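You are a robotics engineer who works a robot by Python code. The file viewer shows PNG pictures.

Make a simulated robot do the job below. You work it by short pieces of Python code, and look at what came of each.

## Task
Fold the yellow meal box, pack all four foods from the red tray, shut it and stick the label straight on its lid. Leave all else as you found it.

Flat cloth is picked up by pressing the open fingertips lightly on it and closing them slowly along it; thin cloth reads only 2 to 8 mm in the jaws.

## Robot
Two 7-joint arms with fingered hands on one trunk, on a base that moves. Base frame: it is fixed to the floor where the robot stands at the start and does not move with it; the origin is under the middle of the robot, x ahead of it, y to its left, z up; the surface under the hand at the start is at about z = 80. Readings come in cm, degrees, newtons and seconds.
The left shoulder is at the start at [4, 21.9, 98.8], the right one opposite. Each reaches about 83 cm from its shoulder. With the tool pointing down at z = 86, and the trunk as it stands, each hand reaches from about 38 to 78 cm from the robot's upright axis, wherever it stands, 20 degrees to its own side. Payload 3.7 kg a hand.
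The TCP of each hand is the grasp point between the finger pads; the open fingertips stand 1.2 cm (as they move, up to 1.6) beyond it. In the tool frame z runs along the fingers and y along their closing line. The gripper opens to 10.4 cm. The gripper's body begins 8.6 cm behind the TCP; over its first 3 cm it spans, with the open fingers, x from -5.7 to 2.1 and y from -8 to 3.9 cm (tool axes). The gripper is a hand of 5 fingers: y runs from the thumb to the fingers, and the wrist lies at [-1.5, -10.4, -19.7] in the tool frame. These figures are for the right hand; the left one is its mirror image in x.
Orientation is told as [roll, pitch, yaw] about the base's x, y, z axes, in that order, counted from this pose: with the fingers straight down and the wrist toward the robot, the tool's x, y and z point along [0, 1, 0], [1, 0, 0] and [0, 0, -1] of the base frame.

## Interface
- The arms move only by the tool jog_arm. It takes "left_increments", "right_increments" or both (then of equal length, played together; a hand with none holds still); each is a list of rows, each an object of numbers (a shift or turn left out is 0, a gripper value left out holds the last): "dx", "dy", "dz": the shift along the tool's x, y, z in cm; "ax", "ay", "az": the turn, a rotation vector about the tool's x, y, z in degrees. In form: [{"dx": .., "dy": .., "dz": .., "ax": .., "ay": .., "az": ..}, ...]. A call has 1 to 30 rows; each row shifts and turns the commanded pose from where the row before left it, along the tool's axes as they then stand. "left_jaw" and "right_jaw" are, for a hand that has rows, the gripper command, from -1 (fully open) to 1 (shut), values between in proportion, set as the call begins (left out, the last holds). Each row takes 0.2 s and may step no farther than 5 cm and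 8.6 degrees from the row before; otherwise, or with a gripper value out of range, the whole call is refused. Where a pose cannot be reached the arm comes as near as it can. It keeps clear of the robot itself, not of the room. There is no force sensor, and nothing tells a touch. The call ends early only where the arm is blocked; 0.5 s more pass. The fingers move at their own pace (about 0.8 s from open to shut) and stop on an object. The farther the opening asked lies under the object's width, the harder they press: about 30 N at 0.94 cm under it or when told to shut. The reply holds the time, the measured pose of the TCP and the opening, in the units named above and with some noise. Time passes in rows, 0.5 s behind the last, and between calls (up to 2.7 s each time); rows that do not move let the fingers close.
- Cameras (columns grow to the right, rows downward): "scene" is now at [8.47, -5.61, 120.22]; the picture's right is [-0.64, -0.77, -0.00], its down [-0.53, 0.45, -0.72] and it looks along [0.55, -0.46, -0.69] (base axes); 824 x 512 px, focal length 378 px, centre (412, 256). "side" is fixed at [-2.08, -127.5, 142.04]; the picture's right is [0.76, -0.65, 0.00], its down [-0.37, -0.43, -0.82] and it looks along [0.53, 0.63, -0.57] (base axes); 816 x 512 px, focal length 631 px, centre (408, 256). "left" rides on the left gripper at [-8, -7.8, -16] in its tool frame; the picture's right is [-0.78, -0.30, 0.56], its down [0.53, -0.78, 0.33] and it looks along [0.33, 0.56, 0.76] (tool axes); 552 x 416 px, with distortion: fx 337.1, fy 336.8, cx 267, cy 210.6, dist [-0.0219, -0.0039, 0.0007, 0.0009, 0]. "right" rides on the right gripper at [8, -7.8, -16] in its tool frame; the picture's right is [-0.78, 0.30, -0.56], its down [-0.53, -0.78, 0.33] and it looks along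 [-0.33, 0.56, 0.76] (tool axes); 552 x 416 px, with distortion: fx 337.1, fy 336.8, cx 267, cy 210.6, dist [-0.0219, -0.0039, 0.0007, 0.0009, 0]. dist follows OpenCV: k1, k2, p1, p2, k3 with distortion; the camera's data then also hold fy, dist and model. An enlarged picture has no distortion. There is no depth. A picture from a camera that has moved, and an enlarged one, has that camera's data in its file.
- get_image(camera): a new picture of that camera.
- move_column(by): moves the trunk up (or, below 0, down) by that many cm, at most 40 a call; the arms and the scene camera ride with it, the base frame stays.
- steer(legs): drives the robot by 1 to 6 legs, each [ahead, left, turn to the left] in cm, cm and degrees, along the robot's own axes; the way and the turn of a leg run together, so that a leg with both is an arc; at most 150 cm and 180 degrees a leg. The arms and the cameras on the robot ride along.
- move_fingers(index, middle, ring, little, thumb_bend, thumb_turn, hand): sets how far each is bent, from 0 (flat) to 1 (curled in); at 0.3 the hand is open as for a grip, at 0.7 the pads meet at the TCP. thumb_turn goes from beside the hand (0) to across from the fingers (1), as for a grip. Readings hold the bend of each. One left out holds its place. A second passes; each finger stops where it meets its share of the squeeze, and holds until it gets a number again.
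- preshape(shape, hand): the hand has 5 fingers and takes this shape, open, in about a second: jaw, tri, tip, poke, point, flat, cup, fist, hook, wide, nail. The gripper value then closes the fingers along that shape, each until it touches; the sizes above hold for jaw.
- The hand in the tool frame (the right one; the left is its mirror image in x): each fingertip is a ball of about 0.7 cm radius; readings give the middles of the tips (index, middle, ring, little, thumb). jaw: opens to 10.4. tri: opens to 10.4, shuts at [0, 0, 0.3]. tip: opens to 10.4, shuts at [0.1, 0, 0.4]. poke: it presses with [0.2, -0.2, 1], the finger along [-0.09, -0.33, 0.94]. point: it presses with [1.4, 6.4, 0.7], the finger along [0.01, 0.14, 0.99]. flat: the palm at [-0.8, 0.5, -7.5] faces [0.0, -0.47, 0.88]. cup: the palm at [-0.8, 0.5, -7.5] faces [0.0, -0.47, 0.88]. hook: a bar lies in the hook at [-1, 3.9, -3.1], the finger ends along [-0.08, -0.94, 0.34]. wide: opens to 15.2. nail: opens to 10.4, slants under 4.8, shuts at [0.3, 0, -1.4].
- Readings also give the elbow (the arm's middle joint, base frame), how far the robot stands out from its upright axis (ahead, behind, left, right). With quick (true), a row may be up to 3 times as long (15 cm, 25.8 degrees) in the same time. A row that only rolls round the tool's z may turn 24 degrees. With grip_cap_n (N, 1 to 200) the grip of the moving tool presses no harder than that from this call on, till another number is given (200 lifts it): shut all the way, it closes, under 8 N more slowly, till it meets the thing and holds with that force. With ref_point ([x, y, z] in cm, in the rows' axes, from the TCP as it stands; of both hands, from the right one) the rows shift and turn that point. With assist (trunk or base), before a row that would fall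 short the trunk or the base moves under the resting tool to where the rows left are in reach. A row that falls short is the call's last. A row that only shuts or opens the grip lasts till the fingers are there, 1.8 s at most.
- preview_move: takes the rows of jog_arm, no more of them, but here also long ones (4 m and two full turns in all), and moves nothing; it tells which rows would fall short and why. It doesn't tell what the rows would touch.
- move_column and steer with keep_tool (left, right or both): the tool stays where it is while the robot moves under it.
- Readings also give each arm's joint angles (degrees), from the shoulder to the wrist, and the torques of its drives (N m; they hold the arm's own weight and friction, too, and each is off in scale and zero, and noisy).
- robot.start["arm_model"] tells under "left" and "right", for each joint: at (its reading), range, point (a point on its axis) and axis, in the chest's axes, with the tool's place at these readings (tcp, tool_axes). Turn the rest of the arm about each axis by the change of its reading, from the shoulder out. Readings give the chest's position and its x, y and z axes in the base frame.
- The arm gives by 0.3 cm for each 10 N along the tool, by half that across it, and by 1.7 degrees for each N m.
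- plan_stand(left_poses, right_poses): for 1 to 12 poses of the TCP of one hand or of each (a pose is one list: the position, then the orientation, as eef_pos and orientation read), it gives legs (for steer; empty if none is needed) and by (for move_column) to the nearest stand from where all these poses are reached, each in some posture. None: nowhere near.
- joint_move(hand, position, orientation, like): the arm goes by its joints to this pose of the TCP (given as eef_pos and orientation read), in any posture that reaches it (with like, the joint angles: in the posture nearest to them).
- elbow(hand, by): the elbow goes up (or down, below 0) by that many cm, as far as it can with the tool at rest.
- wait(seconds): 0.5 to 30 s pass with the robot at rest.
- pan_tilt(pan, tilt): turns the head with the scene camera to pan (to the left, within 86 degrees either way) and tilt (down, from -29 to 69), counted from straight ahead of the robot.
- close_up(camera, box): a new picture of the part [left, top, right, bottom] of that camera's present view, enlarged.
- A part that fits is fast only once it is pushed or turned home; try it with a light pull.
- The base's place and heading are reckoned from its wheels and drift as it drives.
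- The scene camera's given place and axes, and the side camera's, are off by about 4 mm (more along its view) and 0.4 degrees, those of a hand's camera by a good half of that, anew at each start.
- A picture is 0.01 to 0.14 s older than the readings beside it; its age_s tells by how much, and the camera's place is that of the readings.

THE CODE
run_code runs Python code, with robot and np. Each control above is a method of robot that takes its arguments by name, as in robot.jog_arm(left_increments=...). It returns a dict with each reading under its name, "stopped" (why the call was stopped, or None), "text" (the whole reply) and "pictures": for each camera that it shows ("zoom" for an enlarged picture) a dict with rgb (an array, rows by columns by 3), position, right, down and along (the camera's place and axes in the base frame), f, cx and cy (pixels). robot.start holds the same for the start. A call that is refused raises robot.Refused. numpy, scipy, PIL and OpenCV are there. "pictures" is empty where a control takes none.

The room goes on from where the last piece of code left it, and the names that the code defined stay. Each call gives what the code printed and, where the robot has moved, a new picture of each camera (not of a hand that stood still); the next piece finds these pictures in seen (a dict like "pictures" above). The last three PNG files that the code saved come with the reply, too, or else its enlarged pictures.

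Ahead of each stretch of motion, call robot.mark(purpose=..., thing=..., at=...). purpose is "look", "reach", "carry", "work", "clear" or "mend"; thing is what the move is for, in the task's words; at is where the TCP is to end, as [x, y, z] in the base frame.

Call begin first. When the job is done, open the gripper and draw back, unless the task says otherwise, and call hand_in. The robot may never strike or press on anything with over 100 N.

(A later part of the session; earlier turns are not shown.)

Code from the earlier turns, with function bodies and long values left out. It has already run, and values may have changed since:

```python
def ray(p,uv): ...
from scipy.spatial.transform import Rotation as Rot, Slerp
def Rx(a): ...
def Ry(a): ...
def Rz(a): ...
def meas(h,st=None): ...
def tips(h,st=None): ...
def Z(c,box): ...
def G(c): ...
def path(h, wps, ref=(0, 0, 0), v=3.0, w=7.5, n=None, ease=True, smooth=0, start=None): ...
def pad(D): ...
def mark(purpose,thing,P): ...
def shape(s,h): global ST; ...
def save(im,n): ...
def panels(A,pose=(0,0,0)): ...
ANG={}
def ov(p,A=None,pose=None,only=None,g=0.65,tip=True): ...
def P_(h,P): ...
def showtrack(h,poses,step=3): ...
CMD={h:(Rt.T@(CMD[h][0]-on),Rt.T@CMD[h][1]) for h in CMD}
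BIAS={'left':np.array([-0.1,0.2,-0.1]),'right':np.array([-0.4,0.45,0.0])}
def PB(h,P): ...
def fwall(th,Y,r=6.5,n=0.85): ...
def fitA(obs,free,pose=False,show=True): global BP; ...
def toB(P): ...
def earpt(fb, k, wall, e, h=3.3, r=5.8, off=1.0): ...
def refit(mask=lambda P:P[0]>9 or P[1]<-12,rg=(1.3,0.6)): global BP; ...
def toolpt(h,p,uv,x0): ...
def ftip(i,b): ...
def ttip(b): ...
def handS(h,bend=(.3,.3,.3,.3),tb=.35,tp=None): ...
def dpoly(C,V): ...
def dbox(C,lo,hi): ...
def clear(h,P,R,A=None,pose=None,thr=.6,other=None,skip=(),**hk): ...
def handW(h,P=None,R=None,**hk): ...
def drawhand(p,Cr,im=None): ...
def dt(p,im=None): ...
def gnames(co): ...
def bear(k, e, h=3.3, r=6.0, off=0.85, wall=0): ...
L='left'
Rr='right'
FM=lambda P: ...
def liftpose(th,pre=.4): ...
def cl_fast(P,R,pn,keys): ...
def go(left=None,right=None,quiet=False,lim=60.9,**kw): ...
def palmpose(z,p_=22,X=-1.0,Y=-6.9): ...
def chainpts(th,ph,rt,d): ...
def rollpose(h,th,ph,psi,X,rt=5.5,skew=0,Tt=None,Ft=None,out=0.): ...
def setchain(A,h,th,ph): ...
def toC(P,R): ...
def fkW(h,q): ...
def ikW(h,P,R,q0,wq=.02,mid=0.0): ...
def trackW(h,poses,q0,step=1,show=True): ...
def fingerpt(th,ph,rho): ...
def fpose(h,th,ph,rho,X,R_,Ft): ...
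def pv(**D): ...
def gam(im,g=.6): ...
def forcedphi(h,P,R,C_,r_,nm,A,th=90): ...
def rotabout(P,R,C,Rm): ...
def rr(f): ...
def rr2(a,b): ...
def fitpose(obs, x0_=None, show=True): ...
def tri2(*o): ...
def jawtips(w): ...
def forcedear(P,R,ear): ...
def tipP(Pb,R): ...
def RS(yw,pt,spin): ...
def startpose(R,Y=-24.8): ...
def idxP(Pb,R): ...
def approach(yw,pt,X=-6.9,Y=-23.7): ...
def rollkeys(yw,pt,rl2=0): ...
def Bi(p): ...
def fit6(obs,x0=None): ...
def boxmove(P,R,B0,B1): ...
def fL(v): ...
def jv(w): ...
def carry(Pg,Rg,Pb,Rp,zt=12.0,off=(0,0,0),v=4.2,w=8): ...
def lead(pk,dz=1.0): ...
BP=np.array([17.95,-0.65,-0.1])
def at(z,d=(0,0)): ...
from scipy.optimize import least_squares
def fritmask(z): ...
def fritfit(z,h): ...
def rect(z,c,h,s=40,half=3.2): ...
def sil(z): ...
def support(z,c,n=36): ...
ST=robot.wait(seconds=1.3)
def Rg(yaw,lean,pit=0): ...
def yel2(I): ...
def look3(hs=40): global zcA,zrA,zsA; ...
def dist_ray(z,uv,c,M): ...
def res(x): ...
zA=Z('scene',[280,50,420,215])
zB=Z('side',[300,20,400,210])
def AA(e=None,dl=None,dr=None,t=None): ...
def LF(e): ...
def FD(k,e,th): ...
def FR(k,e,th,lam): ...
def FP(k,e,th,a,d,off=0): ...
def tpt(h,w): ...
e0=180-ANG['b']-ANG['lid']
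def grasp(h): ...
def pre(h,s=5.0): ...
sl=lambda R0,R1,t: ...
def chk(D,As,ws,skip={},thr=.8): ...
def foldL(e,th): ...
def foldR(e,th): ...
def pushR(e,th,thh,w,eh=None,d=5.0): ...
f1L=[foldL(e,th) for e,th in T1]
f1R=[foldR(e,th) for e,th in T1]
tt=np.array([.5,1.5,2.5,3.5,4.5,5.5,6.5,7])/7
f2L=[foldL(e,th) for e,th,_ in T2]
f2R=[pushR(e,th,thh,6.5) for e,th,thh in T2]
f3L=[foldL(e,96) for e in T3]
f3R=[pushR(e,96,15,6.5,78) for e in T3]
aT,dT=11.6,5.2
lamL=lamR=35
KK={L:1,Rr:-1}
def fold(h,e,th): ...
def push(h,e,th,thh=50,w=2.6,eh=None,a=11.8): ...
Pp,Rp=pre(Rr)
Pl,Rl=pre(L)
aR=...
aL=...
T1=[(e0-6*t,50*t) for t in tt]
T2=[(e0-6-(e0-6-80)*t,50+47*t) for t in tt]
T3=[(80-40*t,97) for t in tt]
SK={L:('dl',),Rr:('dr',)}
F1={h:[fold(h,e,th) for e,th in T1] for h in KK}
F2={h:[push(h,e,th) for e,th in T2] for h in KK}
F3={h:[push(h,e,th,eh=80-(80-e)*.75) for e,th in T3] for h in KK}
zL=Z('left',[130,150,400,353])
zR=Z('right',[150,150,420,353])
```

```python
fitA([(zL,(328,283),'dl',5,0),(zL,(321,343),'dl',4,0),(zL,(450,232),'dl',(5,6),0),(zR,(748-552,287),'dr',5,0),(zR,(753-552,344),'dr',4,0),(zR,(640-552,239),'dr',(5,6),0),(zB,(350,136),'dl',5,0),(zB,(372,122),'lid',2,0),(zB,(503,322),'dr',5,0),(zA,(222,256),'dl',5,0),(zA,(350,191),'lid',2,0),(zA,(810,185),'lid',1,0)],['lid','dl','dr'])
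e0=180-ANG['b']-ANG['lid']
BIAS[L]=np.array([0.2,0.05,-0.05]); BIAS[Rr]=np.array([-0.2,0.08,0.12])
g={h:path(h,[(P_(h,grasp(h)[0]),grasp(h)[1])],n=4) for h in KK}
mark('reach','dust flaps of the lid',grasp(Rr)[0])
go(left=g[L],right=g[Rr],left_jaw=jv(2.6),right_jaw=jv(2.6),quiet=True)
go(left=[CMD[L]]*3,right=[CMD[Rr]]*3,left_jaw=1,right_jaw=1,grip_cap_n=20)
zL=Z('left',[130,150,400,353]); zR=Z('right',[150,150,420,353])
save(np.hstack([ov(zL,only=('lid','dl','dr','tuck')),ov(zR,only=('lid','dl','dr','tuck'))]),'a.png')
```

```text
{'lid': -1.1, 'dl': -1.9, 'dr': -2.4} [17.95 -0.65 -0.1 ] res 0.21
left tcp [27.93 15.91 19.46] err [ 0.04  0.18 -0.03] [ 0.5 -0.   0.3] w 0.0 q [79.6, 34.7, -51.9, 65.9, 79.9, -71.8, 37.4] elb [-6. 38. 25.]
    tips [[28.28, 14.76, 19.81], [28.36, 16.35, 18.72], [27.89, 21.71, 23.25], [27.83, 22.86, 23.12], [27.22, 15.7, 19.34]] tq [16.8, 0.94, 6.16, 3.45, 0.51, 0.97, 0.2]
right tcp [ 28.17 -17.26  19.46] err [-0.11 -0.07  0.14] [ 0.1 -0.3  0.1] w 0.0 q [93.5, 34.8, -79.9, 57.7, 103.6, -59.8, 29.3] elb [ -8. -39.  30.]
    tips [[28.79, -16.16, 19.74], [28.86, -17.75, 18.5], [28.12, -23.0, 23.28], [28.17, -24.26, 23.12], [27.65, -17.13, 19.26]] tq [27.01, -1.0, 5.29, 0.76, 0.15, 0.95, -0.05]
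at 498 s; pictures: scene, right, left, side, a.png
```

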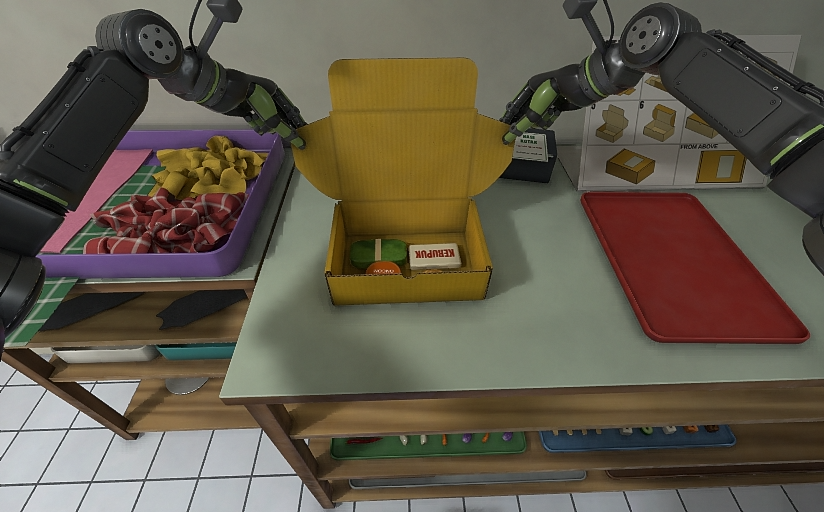

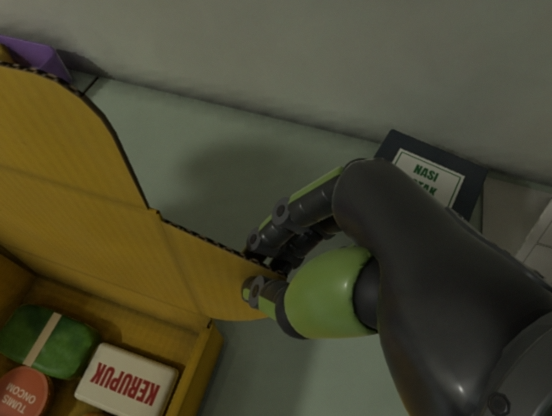

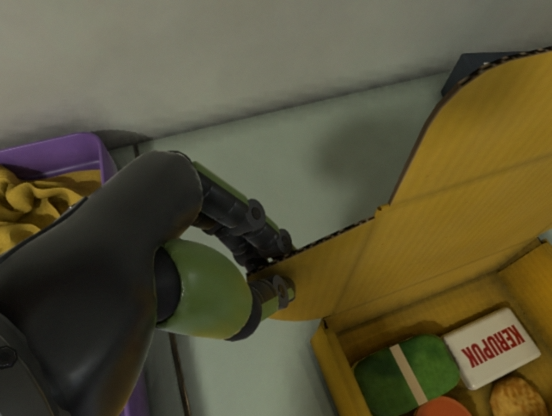

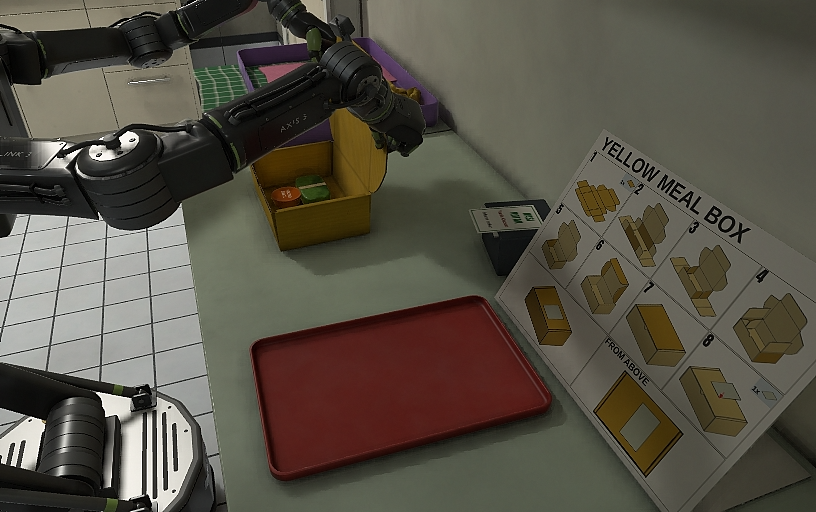

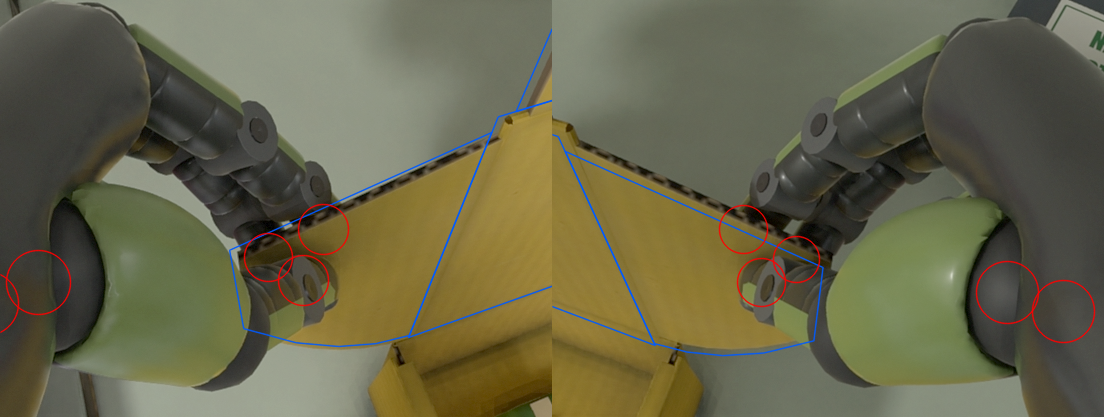

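```python
zA=Z('scene',[290,170,530,319]); zB=Z('side',[240,130,400,260])
save(ov(zA,tip=False),'a.png'); save(ov(zB,tip=False),'b.png')
```

```text
at 498 s; pictures: a.png, b.png
```

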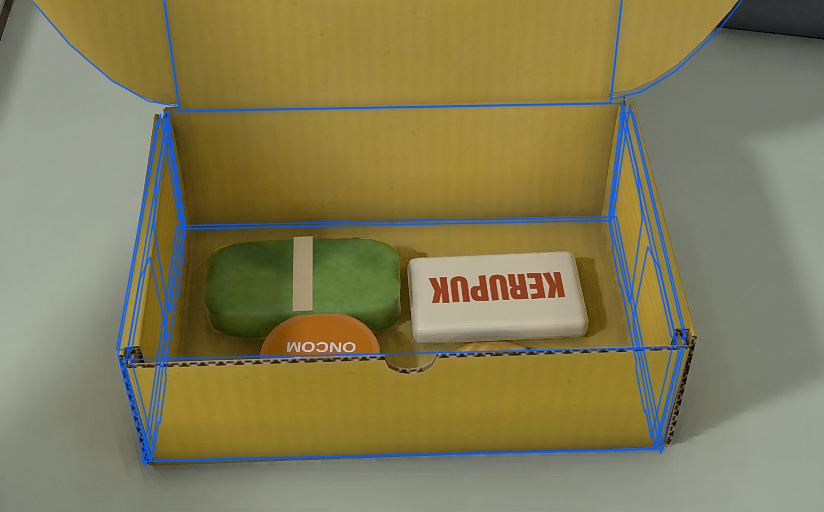

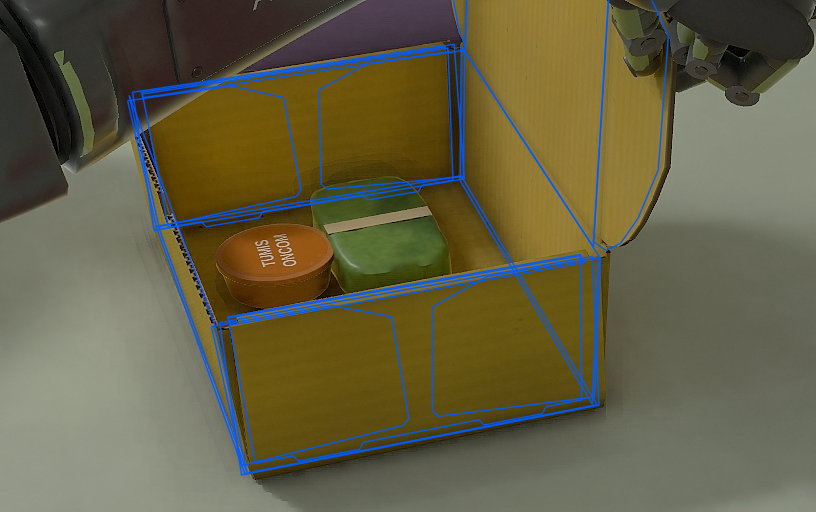

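```python
fitA([(zL,(239,257),'dl',5,0),(zL,(498,141),'dl',6,0),(zL,(506,124),'lid',2,0),(zR,(830-552,269),'dr',5,0),(zR,(577-552,145),'dr',6,0),(zR,(570-552,128),'lid',1,0),
      (zA,(127,362),'f',2,0),(zA,(688,346),'f',1,0),(zA,(178,110),'lid',3,0),(zA,(613,102),'lid',0,0),(zB,(604,251),'sr',2,0),(zB,(224,322),'sr',3,0)],['lid','dl','dr'],pose=True)
e0=180-ANG['b']-ANG['lid']
for h in KK:
    O,u,f,o=FD(KK[h],e0,ANG['dl' if h==L else 'dr']); P=meas(h)[0]; print(h,((P-O)@np.c_[u,f,o]).round(2),(P-CMD[h][0]).round(2))
```

```text
{'lid': -1.0, 'dl': -1.6, 'dr': -0.1} [18.01 -0.87  0.69] res 0.24
left [11.62  5.42  0.06] [ 0.04  0.18 -0.03]
right [11.6   5.26  0.03] [-0.11 -0.07  0.14]
at 498 s; pictures: none, as the robot has not moved
```

```python
dH={L:5.38,Rr:5.26}; BIAS[L]=np.array([0.08,0.12,-0.03]); BIAS[Rr]=np.array([-0.13,-0.02,0.13])
def fold(h,e,th): return FP(KK[h],e,th,aT,dH[h])-BIAS[h],FR(KK[h],e,th,lamL)
T1=[(e0-6*t,-1+53*t) for t in tt]
F1={h:[fold(h,e,th) for e,th in T1] for h in KK}
print(pv(left=F1[L],right=F1[Rr]))
mark('work','dust flaps of the lid',F1[Rr][-1][0])
go(left=F1[L],right=F1[Rr])
ANG.update(AA(e0-6,52,52))
def lookL():
    global zL,zR,zA,zB
    zL=G('left'); zR=G('right'); zA=Z('scene',[250,90,570,320]); zB=Z('side',[220,60,420,260])
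    on=('lid','dl','dr','tuck','f','ol','or')
    save(np.hstack([ov(zL,only=on),ov(zR,only=on)]),'a.png'); save(ov(zA,only=on),'b.png'); save(ov(zB,only=on),'c.png')
lookL()
```

```text
8 every row is in reach
left tcp [21.93 13.99 19.48] err [-0.29  0.37 -0.03] [ 0.3 -0.1  0.3] w 0.0 q [80.1, 34.6, -64.0, 105.0, 36.2, -100.5, 119.6] elb [-6. 38. 24.]
    tips [[23.14, 13.46, 19.9], [22.34, 14.82, 18.77], [17.03, 17.04, 23.33], [15.87, 17.83, 23.1], [21.64, 13.42, 19.33]] tq [13.85, -2.55, 6.29, 2.15, -0.41, 1.5, 0.24]
right tcp [ 22.7  -15.54  19.71] err [-0.18 -0.25  0.36] [-0.1 -0.4 -0.4] w 0.0 q [105.0, 37.3, -96.8, 101.6, 52.8, -79.4, 130.7] elb [-10. -40.  35.]
    tips [[23.84, -15.64, 19.76], [22.74, -16.26, 19.1], [17.8, -18.82, 23.5], [16.81, -19.45, 23.24], [22.56, -14.99, 19.55]] tq [20.7, -3.94, 5.45, 0.33, -0.64, 0.82, -0.02]
at 501 s; pictures: scene, right, left, side, a.png, b.png, c.png
```

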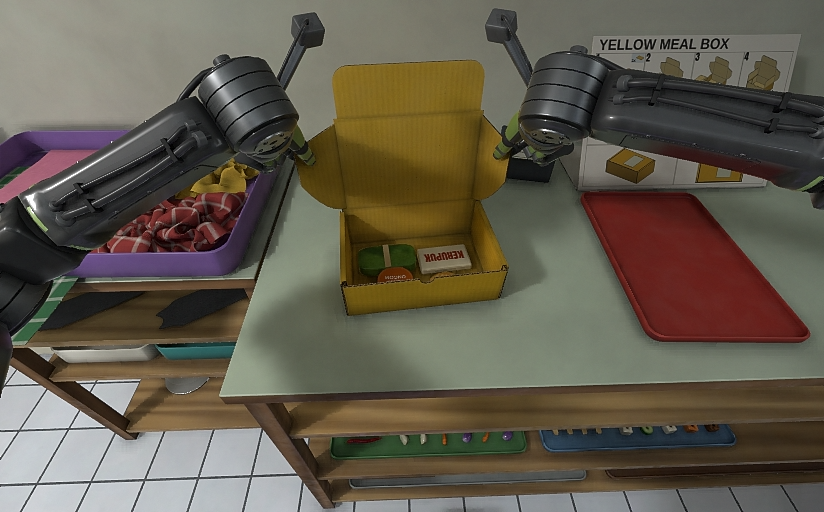

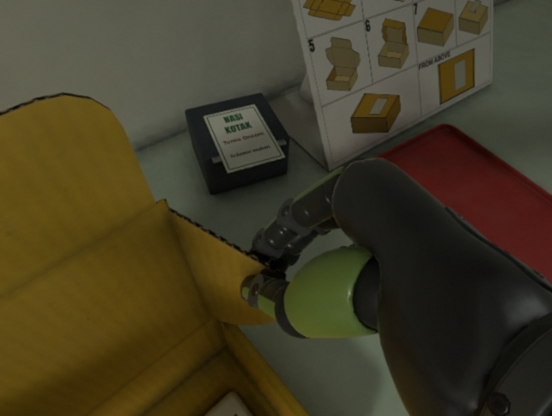

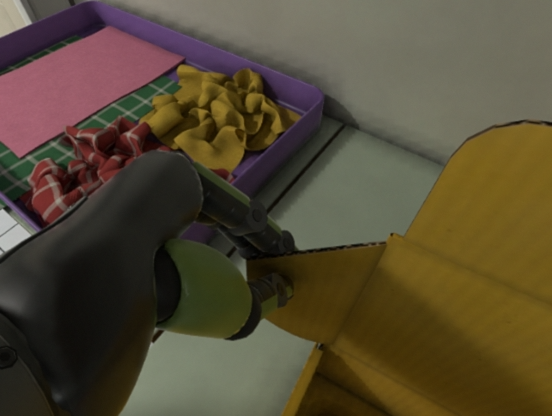

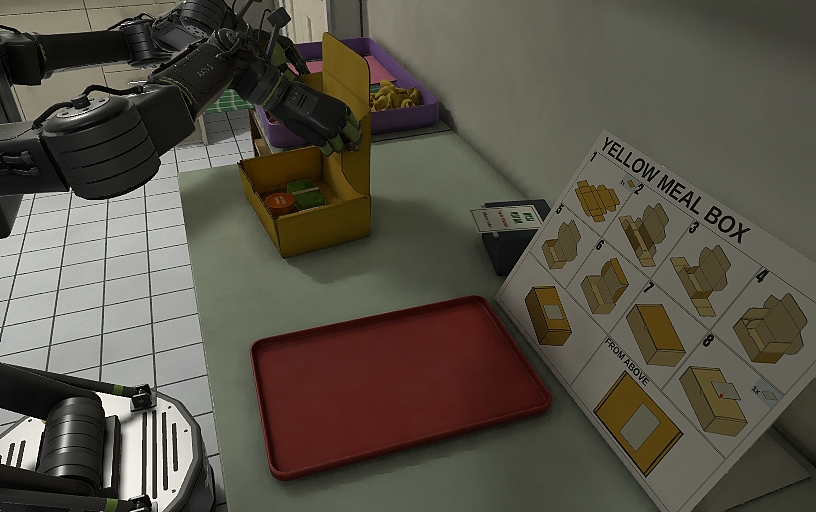

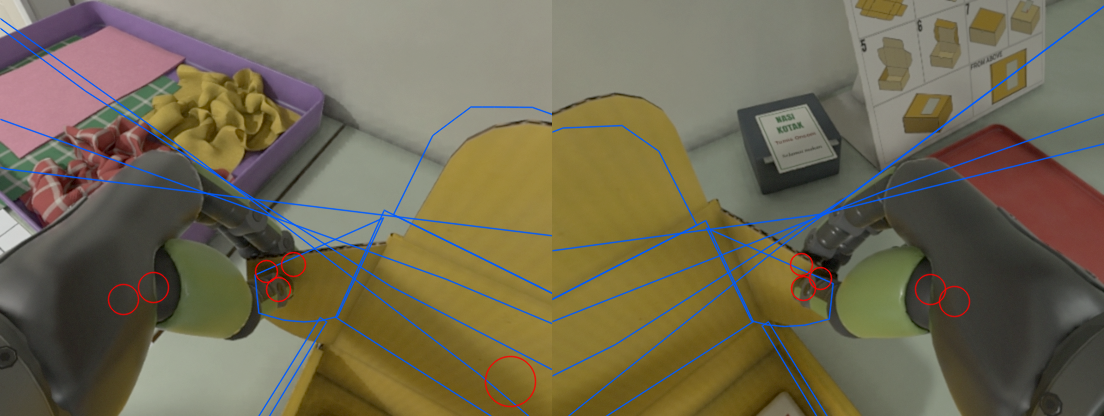

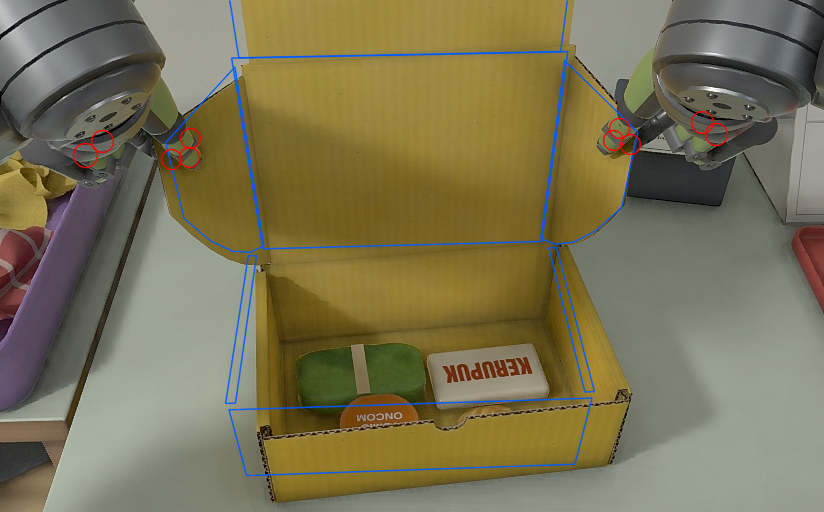

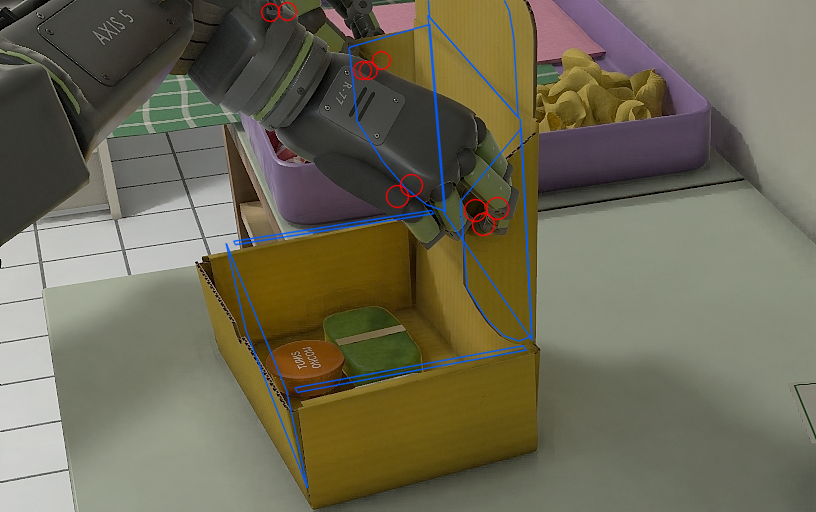

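```python
def fitF(obs,free,tilt=True,apply=True):
    global BP
    def un(v):
        A=dict(ANG); A.update({k:v[6+i] for i,k in enumerate(free)}); return A
    def f(v):
        PP=panels(un(v),(0,0,0)); r=[]; Rm=Rz(v[2])@Rx(v[4])@Ry(v[5]); t=np.array([v[0],v[1],v[3]])
        for p,uv,n,idx in obs:
            org,d=ray(p,uv)
            if n=='box': Q=t+Rm@np.array(idx,float); r+=list(np.cross(Q-org,d)); continue
            Q=t+PP[n]@Rm.T
            if isinstance(idx,int): r+=list(np.cross(Q[idx]-org,d))
            else:
                a,b=Q[idx[0]],Q[idx[1]]; m=np.cross(d,b-a); r+=[(a-org)@m/np.linalg.norm(m),0,0]
        return np.r_[r,(0.01 if tilt else 30)*v[3:6]]
    s=least_squares(f,np.r_[BP,0,0,0,[ANG.get(k,0.) for k in free]],loss='soft_l1',f_scale=.2)
    print('pose',s.x[:6].round(2),{k:round(float(s.x[6+i]),1) for i,k in enumerate(free)},'res',np.linalg.norm(s.fun[:-3].reshape(-1,3),axis=1).round(2))
    if apply: ANG.update(un(s.x)); BP=s.x[:3].copy()
    return s.x
obs=[(zA,(265,434),'f',2),(zA,(620,400),'f',1),(zA,(276,502),'box',(-8.3,12.35,0)),(zA,(611,464),'box',(-8.3,-12.35,0)),(zA,(266,262),'lid',3),(zA,(549,243),'lid',0),(zA,(244,68),'lid',2),(zA,(574,49),'lid',1),(zA,(170,213),'dl',4),(zA,(624,205),'dr',4),
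 (zB,(313,508),'box',(-8.33,-12.45,0)),(zB,(536,450),'box',(8.33,-12.45,0)),(zB,(536,347),'sr',2),(zB,(299,404),'sr',3),(zB,(533,122),'lid',1),(zB,(465,286),'dr',4),
 (zL,(248,261),'dl',5),(zL,(391,237),'lid',2),(zL,(385,247),'dl',6),(zR,(715-552,202),'lid',1),(zR,(722-552,214),'dr',6),(zR,(800-552,260),'dr',(5,6))]
fitF(obs,['lid','dl','dr'],apply=False); fitF(obs,['lid','dl','dr','b'],apply=False); fitF(obs,['lid','dl','dr'],tilt=False)
e1=180-ANG['b']-ANG['lid']
for h in KK:
    O,u,f,o=FD(KK[h],e1,ANG['dl' if h==L else 'dr']); print(h,((meas(h)[0]-O)@np.c_[u,f,o]).round(2),((tips(h)[[0,1,4]]-O)@np.c_[u,f,o]).round(2).tolist())
on=('lid','dl','dr','tuck','f','ol','or')
save(ov(zA,only=on),'b.png'); save(ov(zB,only=on),'c.png')
```

```text
pose [16.84 -2.37  6.32  0.2   0.63  0.35] {'lid': 2.9, 'dl': 24.9, 'dr': 63.5} res [0.21 0.56 0.28 0.15 0.33 0.14 0.21 0.26 0.08 0.06 0.09 0.23 0.25 0.14
 0.04 0.02 0.25 0.09 0.09 0.17 0.36 0.01]
pose [16.83 -2.39  6.3   0.2   0.58  0.33] {'lid': 4.2, 'dl': 24.9, 'dr': 63.7, 'b': 84.6} res [0.19 0.56 0.27 0.14 0.32 0.18 0.2  0.27 0.06 0.06 0.1  0.22 0.26 0.15
 0.03 0.04 0.23 0.1  0.09 0.17 0.36 0.01]
pose [17.02 -2.46  5.73  0.    0.   -0.  ] {'lid': 2.6, 'dl': 25.2, 'dr': 63.0} res [0.19 0.44 0.23 0.18 0.47 0.21 0.15 0.2  0.17 0.07 0.18 0.36 0.3  0.2
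 0.02 0.01 0.18 0.12 0.08 0.22 0.39 0.03]
left [11.48  5.32 -0.44] [[11.94, 4.25, 0.32], [10.79, 5.8, 0.36], [11.32, 4.98, -0.97]]
right [11.64  5.38 -0.13] [[11.73, 4.48, 0.58], [11.03, 5.72, 0.52], [11.48, 5.19, -0.66]]
at 501 s; pictures: b.png, c.png
```

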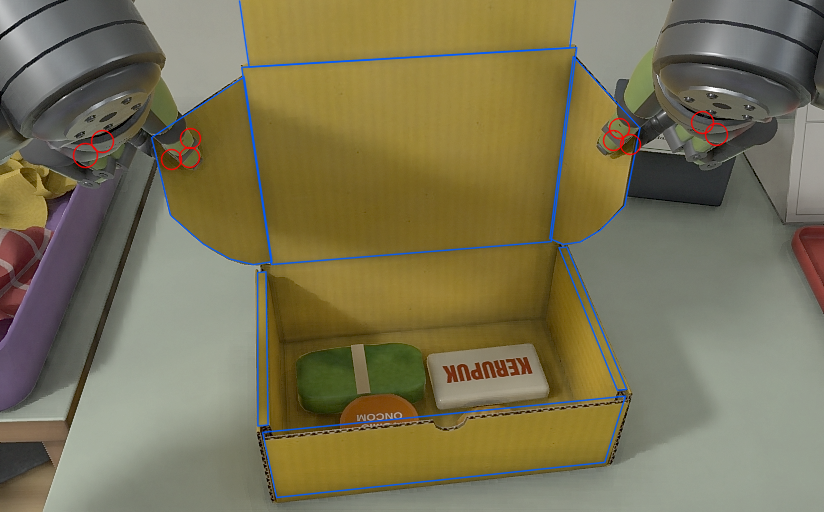

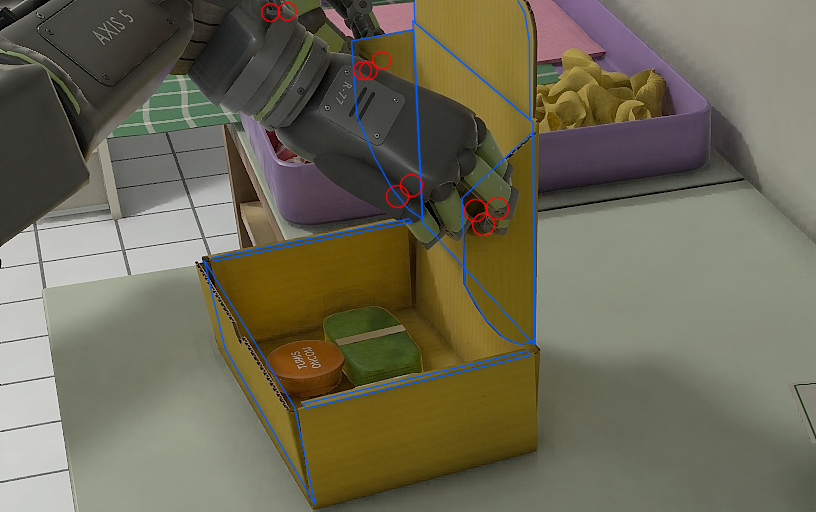

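```python
BP0=BP.copy(); BP1=np.array([17.25,-1.9,2.0]); th0={L:ANG['dl'],Rr:ANG['dr']}; th1={L:97,Rr:100}; hh1={L:50,Rr:47}
aH={L:11.5,Rr:11.62}; dH={L:5.3,Rr:5.35}; e2=86.0
off0={h:CMD[h][0]-FP(KK[h],e1,th0[h],aH[h],dH[h]) for h in KK}; print(off0)
ts=np.array([.5,1.5,2.5,3.5,4.5,5.5,6.5,7.5,8.5,9])/9
BP=BP1; Rfin={h:FR(KK[h],e2,hh1[h],lamL) for h in KK}
F2={L:[],Rr:[]}; As=[]; BPs=[]
for t in ts:
    BP=BP0+(BP1-BP0)*t; e=e1+(e2-e1)*t; th={}
    for h in KK:
        s_=t if h==L else min(1,t/.6); th[h]=th0[h]+(th1[h]-th0[h])*s_
        of=off0[h]*(1-t)+np.array([0,-0.2*KK[h],off0[h][2]])*t
        F2[h].append((FP(KK[h],e,th[h],aH[h],dH[h])+of,sl(CMD[h][1],Rfin[h],t)))
    As.append(AA(e,th[L],th[Rr]))
BP=BP1
chk({h:F2[h][-3:] for h in KK},As[-3:],{L:0,Rr:0},SK)
print(pv(left=F2[L],right=F2[Rr])); showtrack(L,F2[L],4); showtrack(Rr,F2[Rr],4)
print([F2[h][-1][0].round(2) for h in KK])
```

```text
{'left': array([-0.09, -0.58,  0.02]), 'right': array([ 0.09,  0.34, -0.34])}
10 every row is in reach
0 [  80.   34.  -64.  105.   36. -101.  120.] elb [-6. 38. 24.] wr [ 5. 13. 35.] e 0.0 swd 40.5
4 [  80.   32.  -65.  109.   34. -104.  124.] elb [-5. 37. 24.] wr [ 3. 11. 34.] e 0.0 swd 38.8
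8 [  80.   29.  -67.  109.   32. -105.  126.] elb [-4. 35. 23.] wr [ 2.  8. 33.] e 0.0 swd 38.7
9 [  80.   28.  -67.  109.   31. -105.  127.] elb [-4. 35. 23.] wr [ 2.  8. 33.] e 0.0 swd 38.7
0 [105.  37. -97. 102.  53. -79. 131.] elb [ -9. -40.  34.] wr [  6. -15.  34.] e 0.0 swd 41.7
4 [104.  36. -97. 106.  50. -79. 133.] elb [ -9. -39.  34.] wr [  4. -13.  34.] e 0.0 swd 40.1
8 [104.  37. -97. 109.  48. -77. 134.] elb [ -9. -40.  34.] wr [  3. -13.  33.] e 0.0 swd 39.0
9 [104.  38. -97. 109.  48. -77. 134.] elb [ -9. -40.  34.] wr [  3. -13.  33.] e 0.0 swd 38.8
[array([19.64,  8.59, 19.04]), array([ 20.35, -11.92,  18.8 ])]
at 501 s; pictures: scene, side
```

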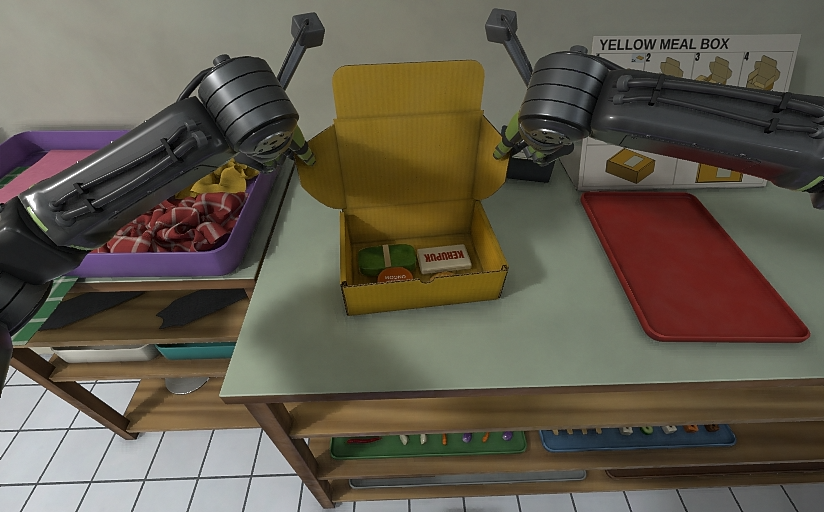

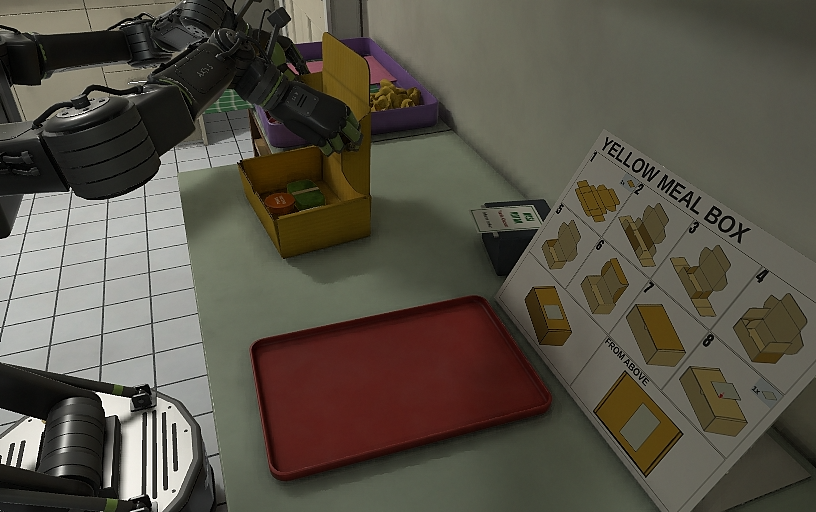

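```python
mark('work','dust flaps of the lid',F2[Rr][-1][0])
go(left=F2[L],right=F2[Rr],grip_cap_n=10)
ANG.update(AA(e2,97,100))
def lookL():
    global zL,zR,zA,zB
    zL=G('left'); zR=G('right'); zA=Z('scene',[260,100,580,330]); zB=Z('side',[220,70,420,270])
    on=('lid','dl','dr','tuck','f','ol','or')
    save(np.hstack([ov(zL,only=on[:4]),ov(zR,only=on[:4])]),'a.png'); save(ov(zA,only=on),'b.png'); save(ov(zB,only=on),'c.png')
lookL()
```

```text
left tcp [19.48  9.65 19.29] err [-0.16  1.06  0.25] [ 0.4 -0.5  2.3] w 0.0 q [79.0, 28.4, -66.5, 109.6, 29.8, -107.3, 127.2] elb [-5. 35. 23.]
    tips [[21.2, 10.18, 19.33], [19.35, 10.32, 18.48], [14.27, 12.57, 22.82], [13.11, 13.33, 22.51], [19.68, 8.69, 19.52]] tq [12.45, -8.37, 5.28, 4.27, 0.75, 4.08, -0.11]
right tcp [ 20.31 -12.61  19.21] err [-0.04 -0.69  0.41] [-0.3 -0.7 -1.9] w 0.0 q [104.1, 37.9, -97.5, 109.6, 47.2, -79.0, 135.1] elb [-10. -40.  34.]
    tips [[22.14, -13.08, 19.37], [20.34, -13.46, 18.45], [15.47, -16.27, 22.71], [14.56, -16.99, 22.39], [20.14, -11.88, 19.06]] tq [16.47, -8.53, 5.38, 3.52, 0.37, 2.96, -0.49]
at 503 s; pictures: scene, right, left, side, a.png, b.png, c.png
```

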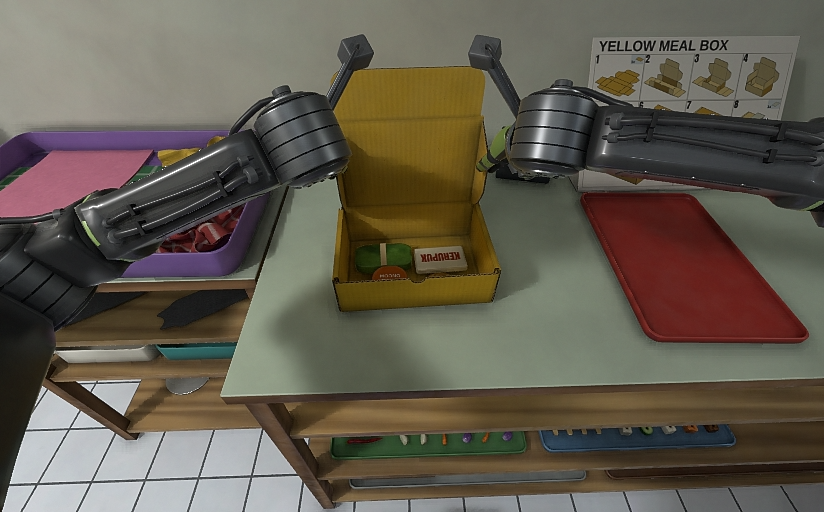

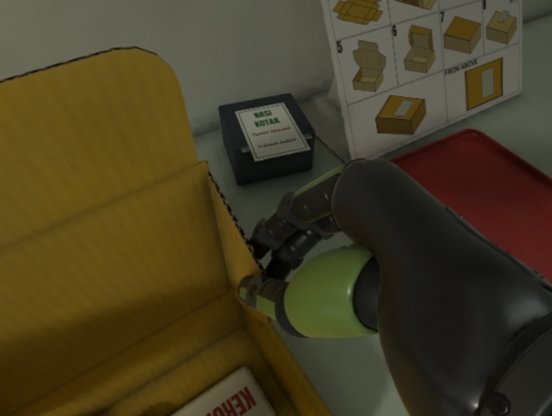

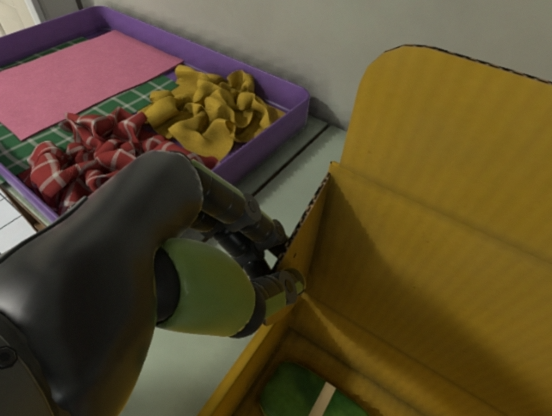

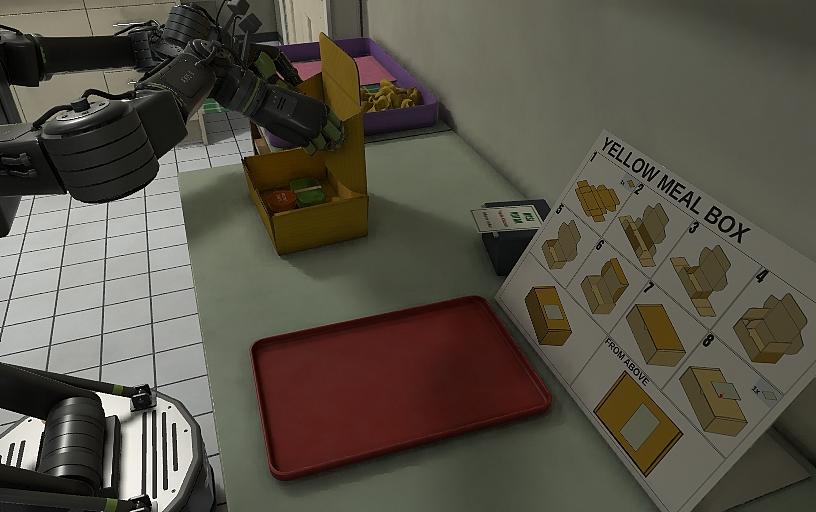

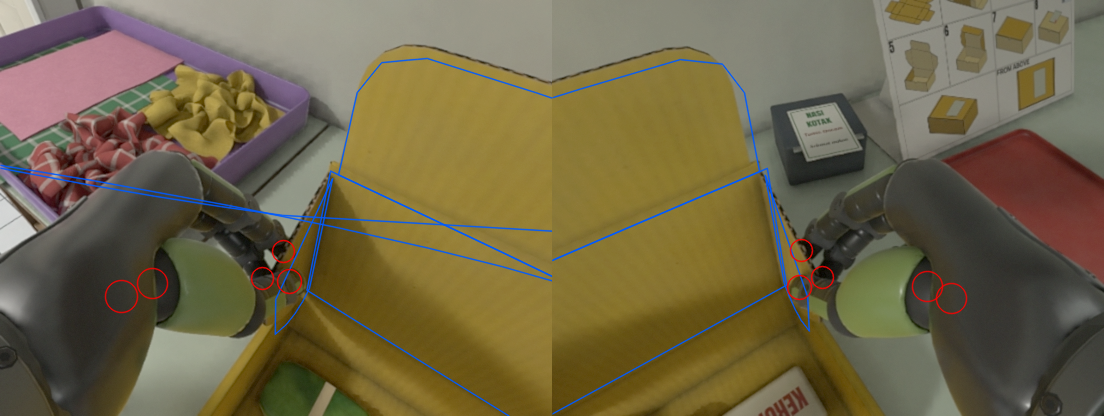

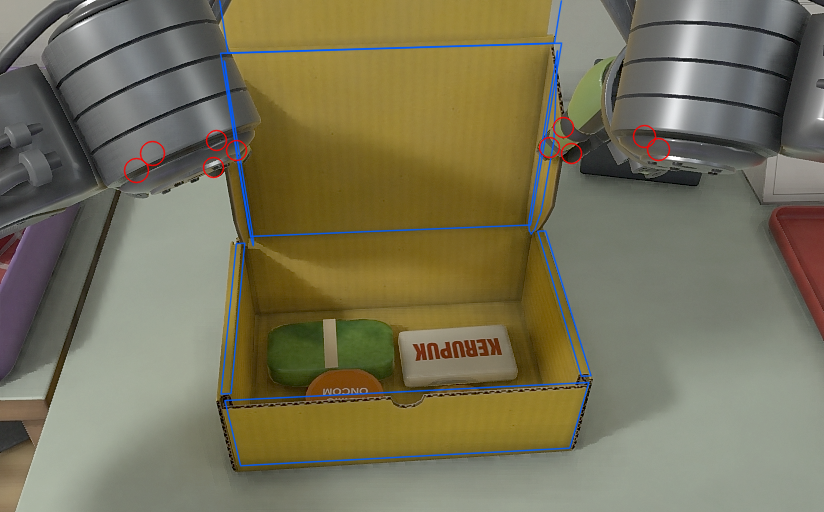

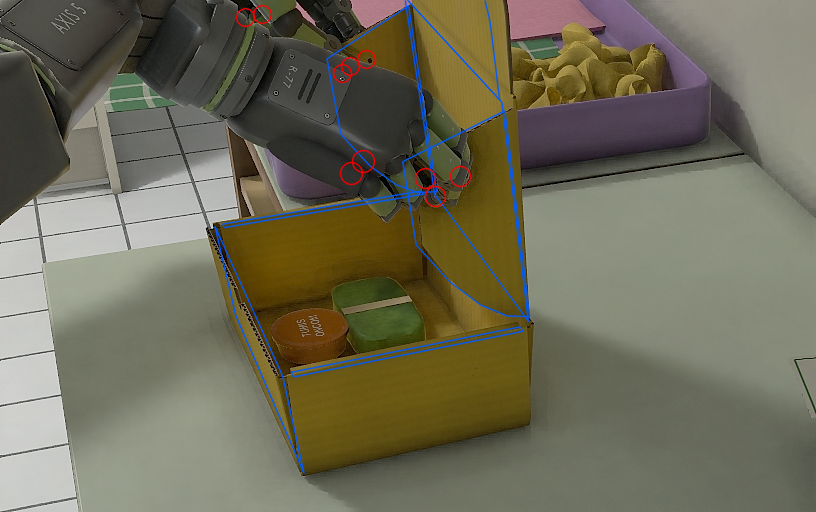

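```python
zC=Z('scene',[325,150,505,262])
save(gam(zC['rgb']),'b.png')
zL2=Z('left',[220,140,400,340]); zR2=Z('right',[160,140,340,340])
save(np.hstack([gam(zL2['rgb'],.5),gam(zR2['rgb'],.5)]),'a.png'); print(zL2['rgb'].shape, ST['left_fingertips'],ST['right_fingertips'],ST['left_bend'],ST['right_bend'])
```

```text
(417, 552, 3) [[-0.83, 1.43, 0.71], [0.91, 0.42, 0.35], [2.46, -0.47, -6.47], [3.74, -0.54, -7.09], [-0.73, -0.66, 0.24]] [[0.84, 1.6, 0.58], [-0.94, 0.6, 0.28], [-2.56, -0.41, -6.51], [-3.66, -0.53, -6.98], [0.22, -0.66, 0.32]] [0.61, 0.71, 1.0, 1.0, 0.71, 0.99] [0.61, 0.7, 1.0, 1.0, 0.7, 1.0]
at 503 s; pictures: b.png, a.png
```

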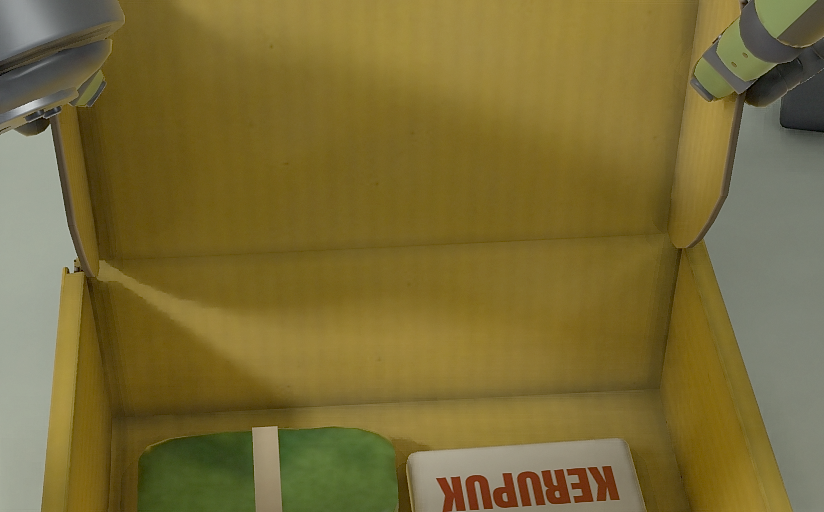

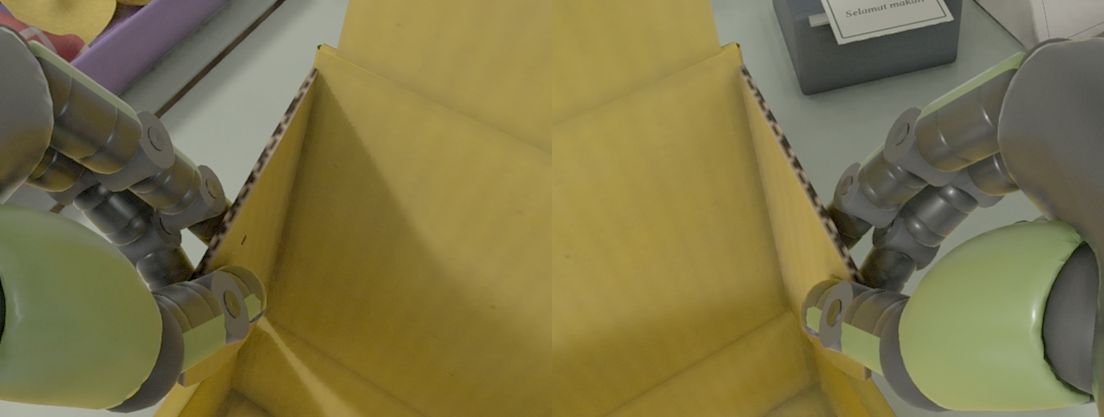

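```python
obs=[(zA,(225,404),'f',2),(zA,(582,388),'f',1),(zA,(235,470),'box',(-8.3,12.35,0)),(zA,(574,449),'box',(-8.3,-12.35,0)),(zA,(552,40),'lid',1),
 (zC,(88,262),'dl',3),(zC,(76,231),'dl',4),(zC,(722,198),'dr',4),(zC,(668,234),'lid',0),(zC,(104,261),'lid',3),
 (zB,(305,475),'box',(-8.33,-12.45,0)),(zB,(529,425),'box',(8.33,-12.45,0)),(zB,(531,321),'sr',2),(zB,(287,376),'sr',3),(zB,(513,98),'lid',1),
 (zL2,(320,47),'lid',2),(zL2,(316,70),'dl',6),(zL2,(213,258),'dl',(5,6)),(zL2,(185,387),'dl',4),(zR2,(737-552,46),'lid',1),(zR2,(741-552,68),'dr',6),(zR2,(845-552,268),'dr',(5,6)),(zR2,(866-552,379),'dr',4)]
fitF(obs,['lid','dl','dr'],apply=False); fitF(obs,['lid','dl','dr'],tilt=False)
e1=180-ANG['b']-ANG['lid']; print(e1)
for h in KK:
    O,u,f,o=FD(KK[h],e1,ANG['dl' if h==L else 'dr']); print(h,((meas(h)[0]-O)@np.c_[u,f,o]).round(2),((tips(h)[[0,1,4]]-O)@np.c_[u,f,o]).round(2).tolist())
def about(P,R,de,frac=1.0,O=None,Y=None):
    # turn a pose with the lid by de degrees of closing
    O_,u,Y_,m=LF(90); O=O_ if O is None else O; Y=Y_ if Y is None else Y
    Q=Rot.from_rotvec(-np.radians(de)*Y).as_matrix(); Qr=Rot.from_rotvec(-np.radians(de*frac)*Y).as_matrix()
    return O+Q@(P-O),Qr@R
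for fr in (1,.75,.5):
    print('frac',fr)
    D={h:[about(*CMD[h],de,fr) for de in np.linspace(5,e1-42,9)] for h in KK}
    showtrack(L,D[L],8); showtrack(Rr,D[Rr],8)
    chk({h:D[h][-1:] for h in KK},AA(42,95,95),{L:1,Rr:1},SK)
```

```text
pose [17.3  -1.72  2.4  -0.08 -0.19 -0.33] {'lid': 6.3, 'dl': 92.8, 'dr': 91.0} res [0.14 0.47 0.12 0.2  0.23 0.08 0.09 0.06 0.15 0.26 0.25 0.39 0.34 0.06
 0.22 0.16 0.11 0.03 0.04 0.1  0.24 0.   0.15]
pose [17.21 -1.71  2.62 -0.   -0.   -0.  ] {'lid': 6.5, 'dl': 92.8, 'dr': 91.2} res [0.16 0.55 0.12 0.17 0.25 0.07 0.11 0.06 0.12 0.3  0.23 0.34 0.34 0.11
 0.19 0.15 0.12 0.02 0.01 0.08 0.23 0.02 0.16]
87.96984912009428
left [11.58  5.61  0.27] [[11.55, 3.85, 0.63], [10.77, 5.71, 0.95], [11.8, 5.5, -0.72]]
right [11.51  5.82 -0.1 ] [[11.6, 3.99, 0.42], [10.74, 5.84, 0.76], [11.36, 5.98, -0.83]]
frac 1
0 [  77.   29.  -69.  114.   25. -105.  130.] elb [-5. 35. 22.] wr [ 0.  8. 31.] e 0.0 swd 36.8
8 [  62.   31. -101.  119.  -39. -107.  155.] elb [-8. 36. 14.] wr [-9.  8.  9.] e 0.0 swd 34.6
8 [  62.   31. -101.  119.  -39. -107.  155.] elb [-8. 36. 14.] wr [-9.  8.  9.] e 0.0 swd 34.6
0 [102.  40. -99. 114.  40. -78. 139.] elb [-10. -41.  33.] wr [  1. -14.  31.] e 0.0 swd 36.6
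8 [  78.   38. -119.  120.  -34.  -98.  172.] elb [-10. -40.  22.] wr [ -8. -14.   8.] e 0.0 swd 34.1
8 [  78.   38. -119.  120.  -34.  -98.  172.] elb [-10. -40.  22.] wr [ -8. -14.   8.] e 0.0 swd 34.1
frac 0.75
0 [  77.   29.  -68.  113.   26. -106.  129.] elb [-5. 35. 22.] wr [ 0.  8. 31.] e 0.0 swd 37.1
8 [  64.   32.  -95.  124.  -25. -107.  150.] elb [-8. 37. 15.] wr [-9.  8. 13.] e 0.0 swd 32.3
8 [  64.   32.  -95.  124.  -25. -107.  150.] elb [-8. 37. 15.] wr [-9.  8. 13.] e 0.0 swd 32.3
0 [102.  39. -99. 114.  41. -77. 138.] elb [-10. -41.  33.] wr [  1. -14.  31.] e 0.0 swd 36.9
8 [  83.   40. -115.  125.  -19.  -93.  167.] elb [-10. -41.  24.] wr [ -8. -14.  13.] e 0.0 swd 31.6
8 [  83.   40. -115.  125.  -19.  -93.  167.] elb [-10. -41.  24.] wr [ -8. -14.  13.] e 0.0 swd 31.6
frac 0.5
0 [  78.   28.  -68.  112.   27. -106.  128.] elb [-5. 35. 22.] wr [ 1.  8. 32.] e 0.0 swd 37.4
8 [  66.   32.  -88.  126.   -9. -107.  146.] elb [-7. 37. 17.] wr [-8.  8. 18.] e 0.0 swd 31.2
8 [  66.   32.  -88.  126.   -9. -107.  146.] elb [-7. 37. 17.] wr [-8.  8. 18.] e 0.0 swd 31.2
0 [103.  39. -98. 113.  43. -77. 137.] elb [-10. -40.  33.] wr [  2. -14.  32.] e 0.0 swd 37.2
8 [  87.   42. -111.  128.   -2.  -88.  161.] elb [-10. -42.  26.] wr [ -7. -14.  17.] e 0.0 swd 30.5
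8 [  87.   42. -111.  128.   -2.  -88.  161.] elb [-10. -42.  26.] wr [ -7. -14.  17.] e 0.0 swd 30.5
at 503 s; pictures: none, as the robot has not moved
```

```python
Yb=LF(90)[2]
C0={h:(CMD[h][0]+KK[h]*0.2*Yb,CMD[h][1]) for h in KK}
D={h:[about(*C0[h],de,.8) for de in (1.5,4.5,8,11)] for h in KK}
mark('work','lid of the box',D[Rr][-1][0])
go(left=D[L],right=D[Rr],left_jaw=jv(1.0),right_jaw=jv(1.0),grip_cap_n=20)
print(ST['left_fingertips'],ST['right_fingertips'])
ANG.update(AA(e1-11,97,97)); lookL()
```

```text
left tcp [17.4   8.93 17.81] err [-0.22  0.23  0.1 ] [-0.2 -0.1  0.1] w 0.93 q [76.1, 31.7, -72.2, 119.3, 20.3, -105.3, 133.8] elb [-6. 36. 22.]
    tips [[19.53, 9.88, 18.33], [17.77, 9.96, 17.11], [11.84, 12.05, 20.55], [10.77, 12.86, 20.08], [17.28, 7.64, 17.96]] tq [11.8, -0.58, 5.68, 1.64, -0.47, 0.47, 0.01]
right tcp [ 18.11 -12.38  17.5 ] err [-0.29 -0.18  0.07] [-0.1 -0.3 -0.3] w 0.89 q [100.8, 40.9, -100.9, 119.6, 32.4, -80.0, 144.9] elb [-10. -42.  32.]
    tips [[20.33, -13.28, 18.08], [18.76, -13.46, 16.75], [12.92, -16.22, 20.23], [12.08, -16.95, 19.78], [17.63, -11.36, 17.23]] tq [18.9, -2.23, 5.33, 0.23, -1.05, 0.36, -0.13]
[[-0.95, 2.1, 0.64], [0.83, 0.94, 0.36], [2.46, -0.47, -6.47], [3.74, -0.54, -7.09], [-0.7, -1.06, 0.27]] [[0.86, 2.24, 0.52], [-0.85, 1.09, 0.46], [-2.56, -0.41, -6.51], [-3.66, -0.53, -6.98], [0.19, -1.1, 0.33]]
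at 504 s; pictures: scene, right, left, side, a.png, b.png, c.png
```

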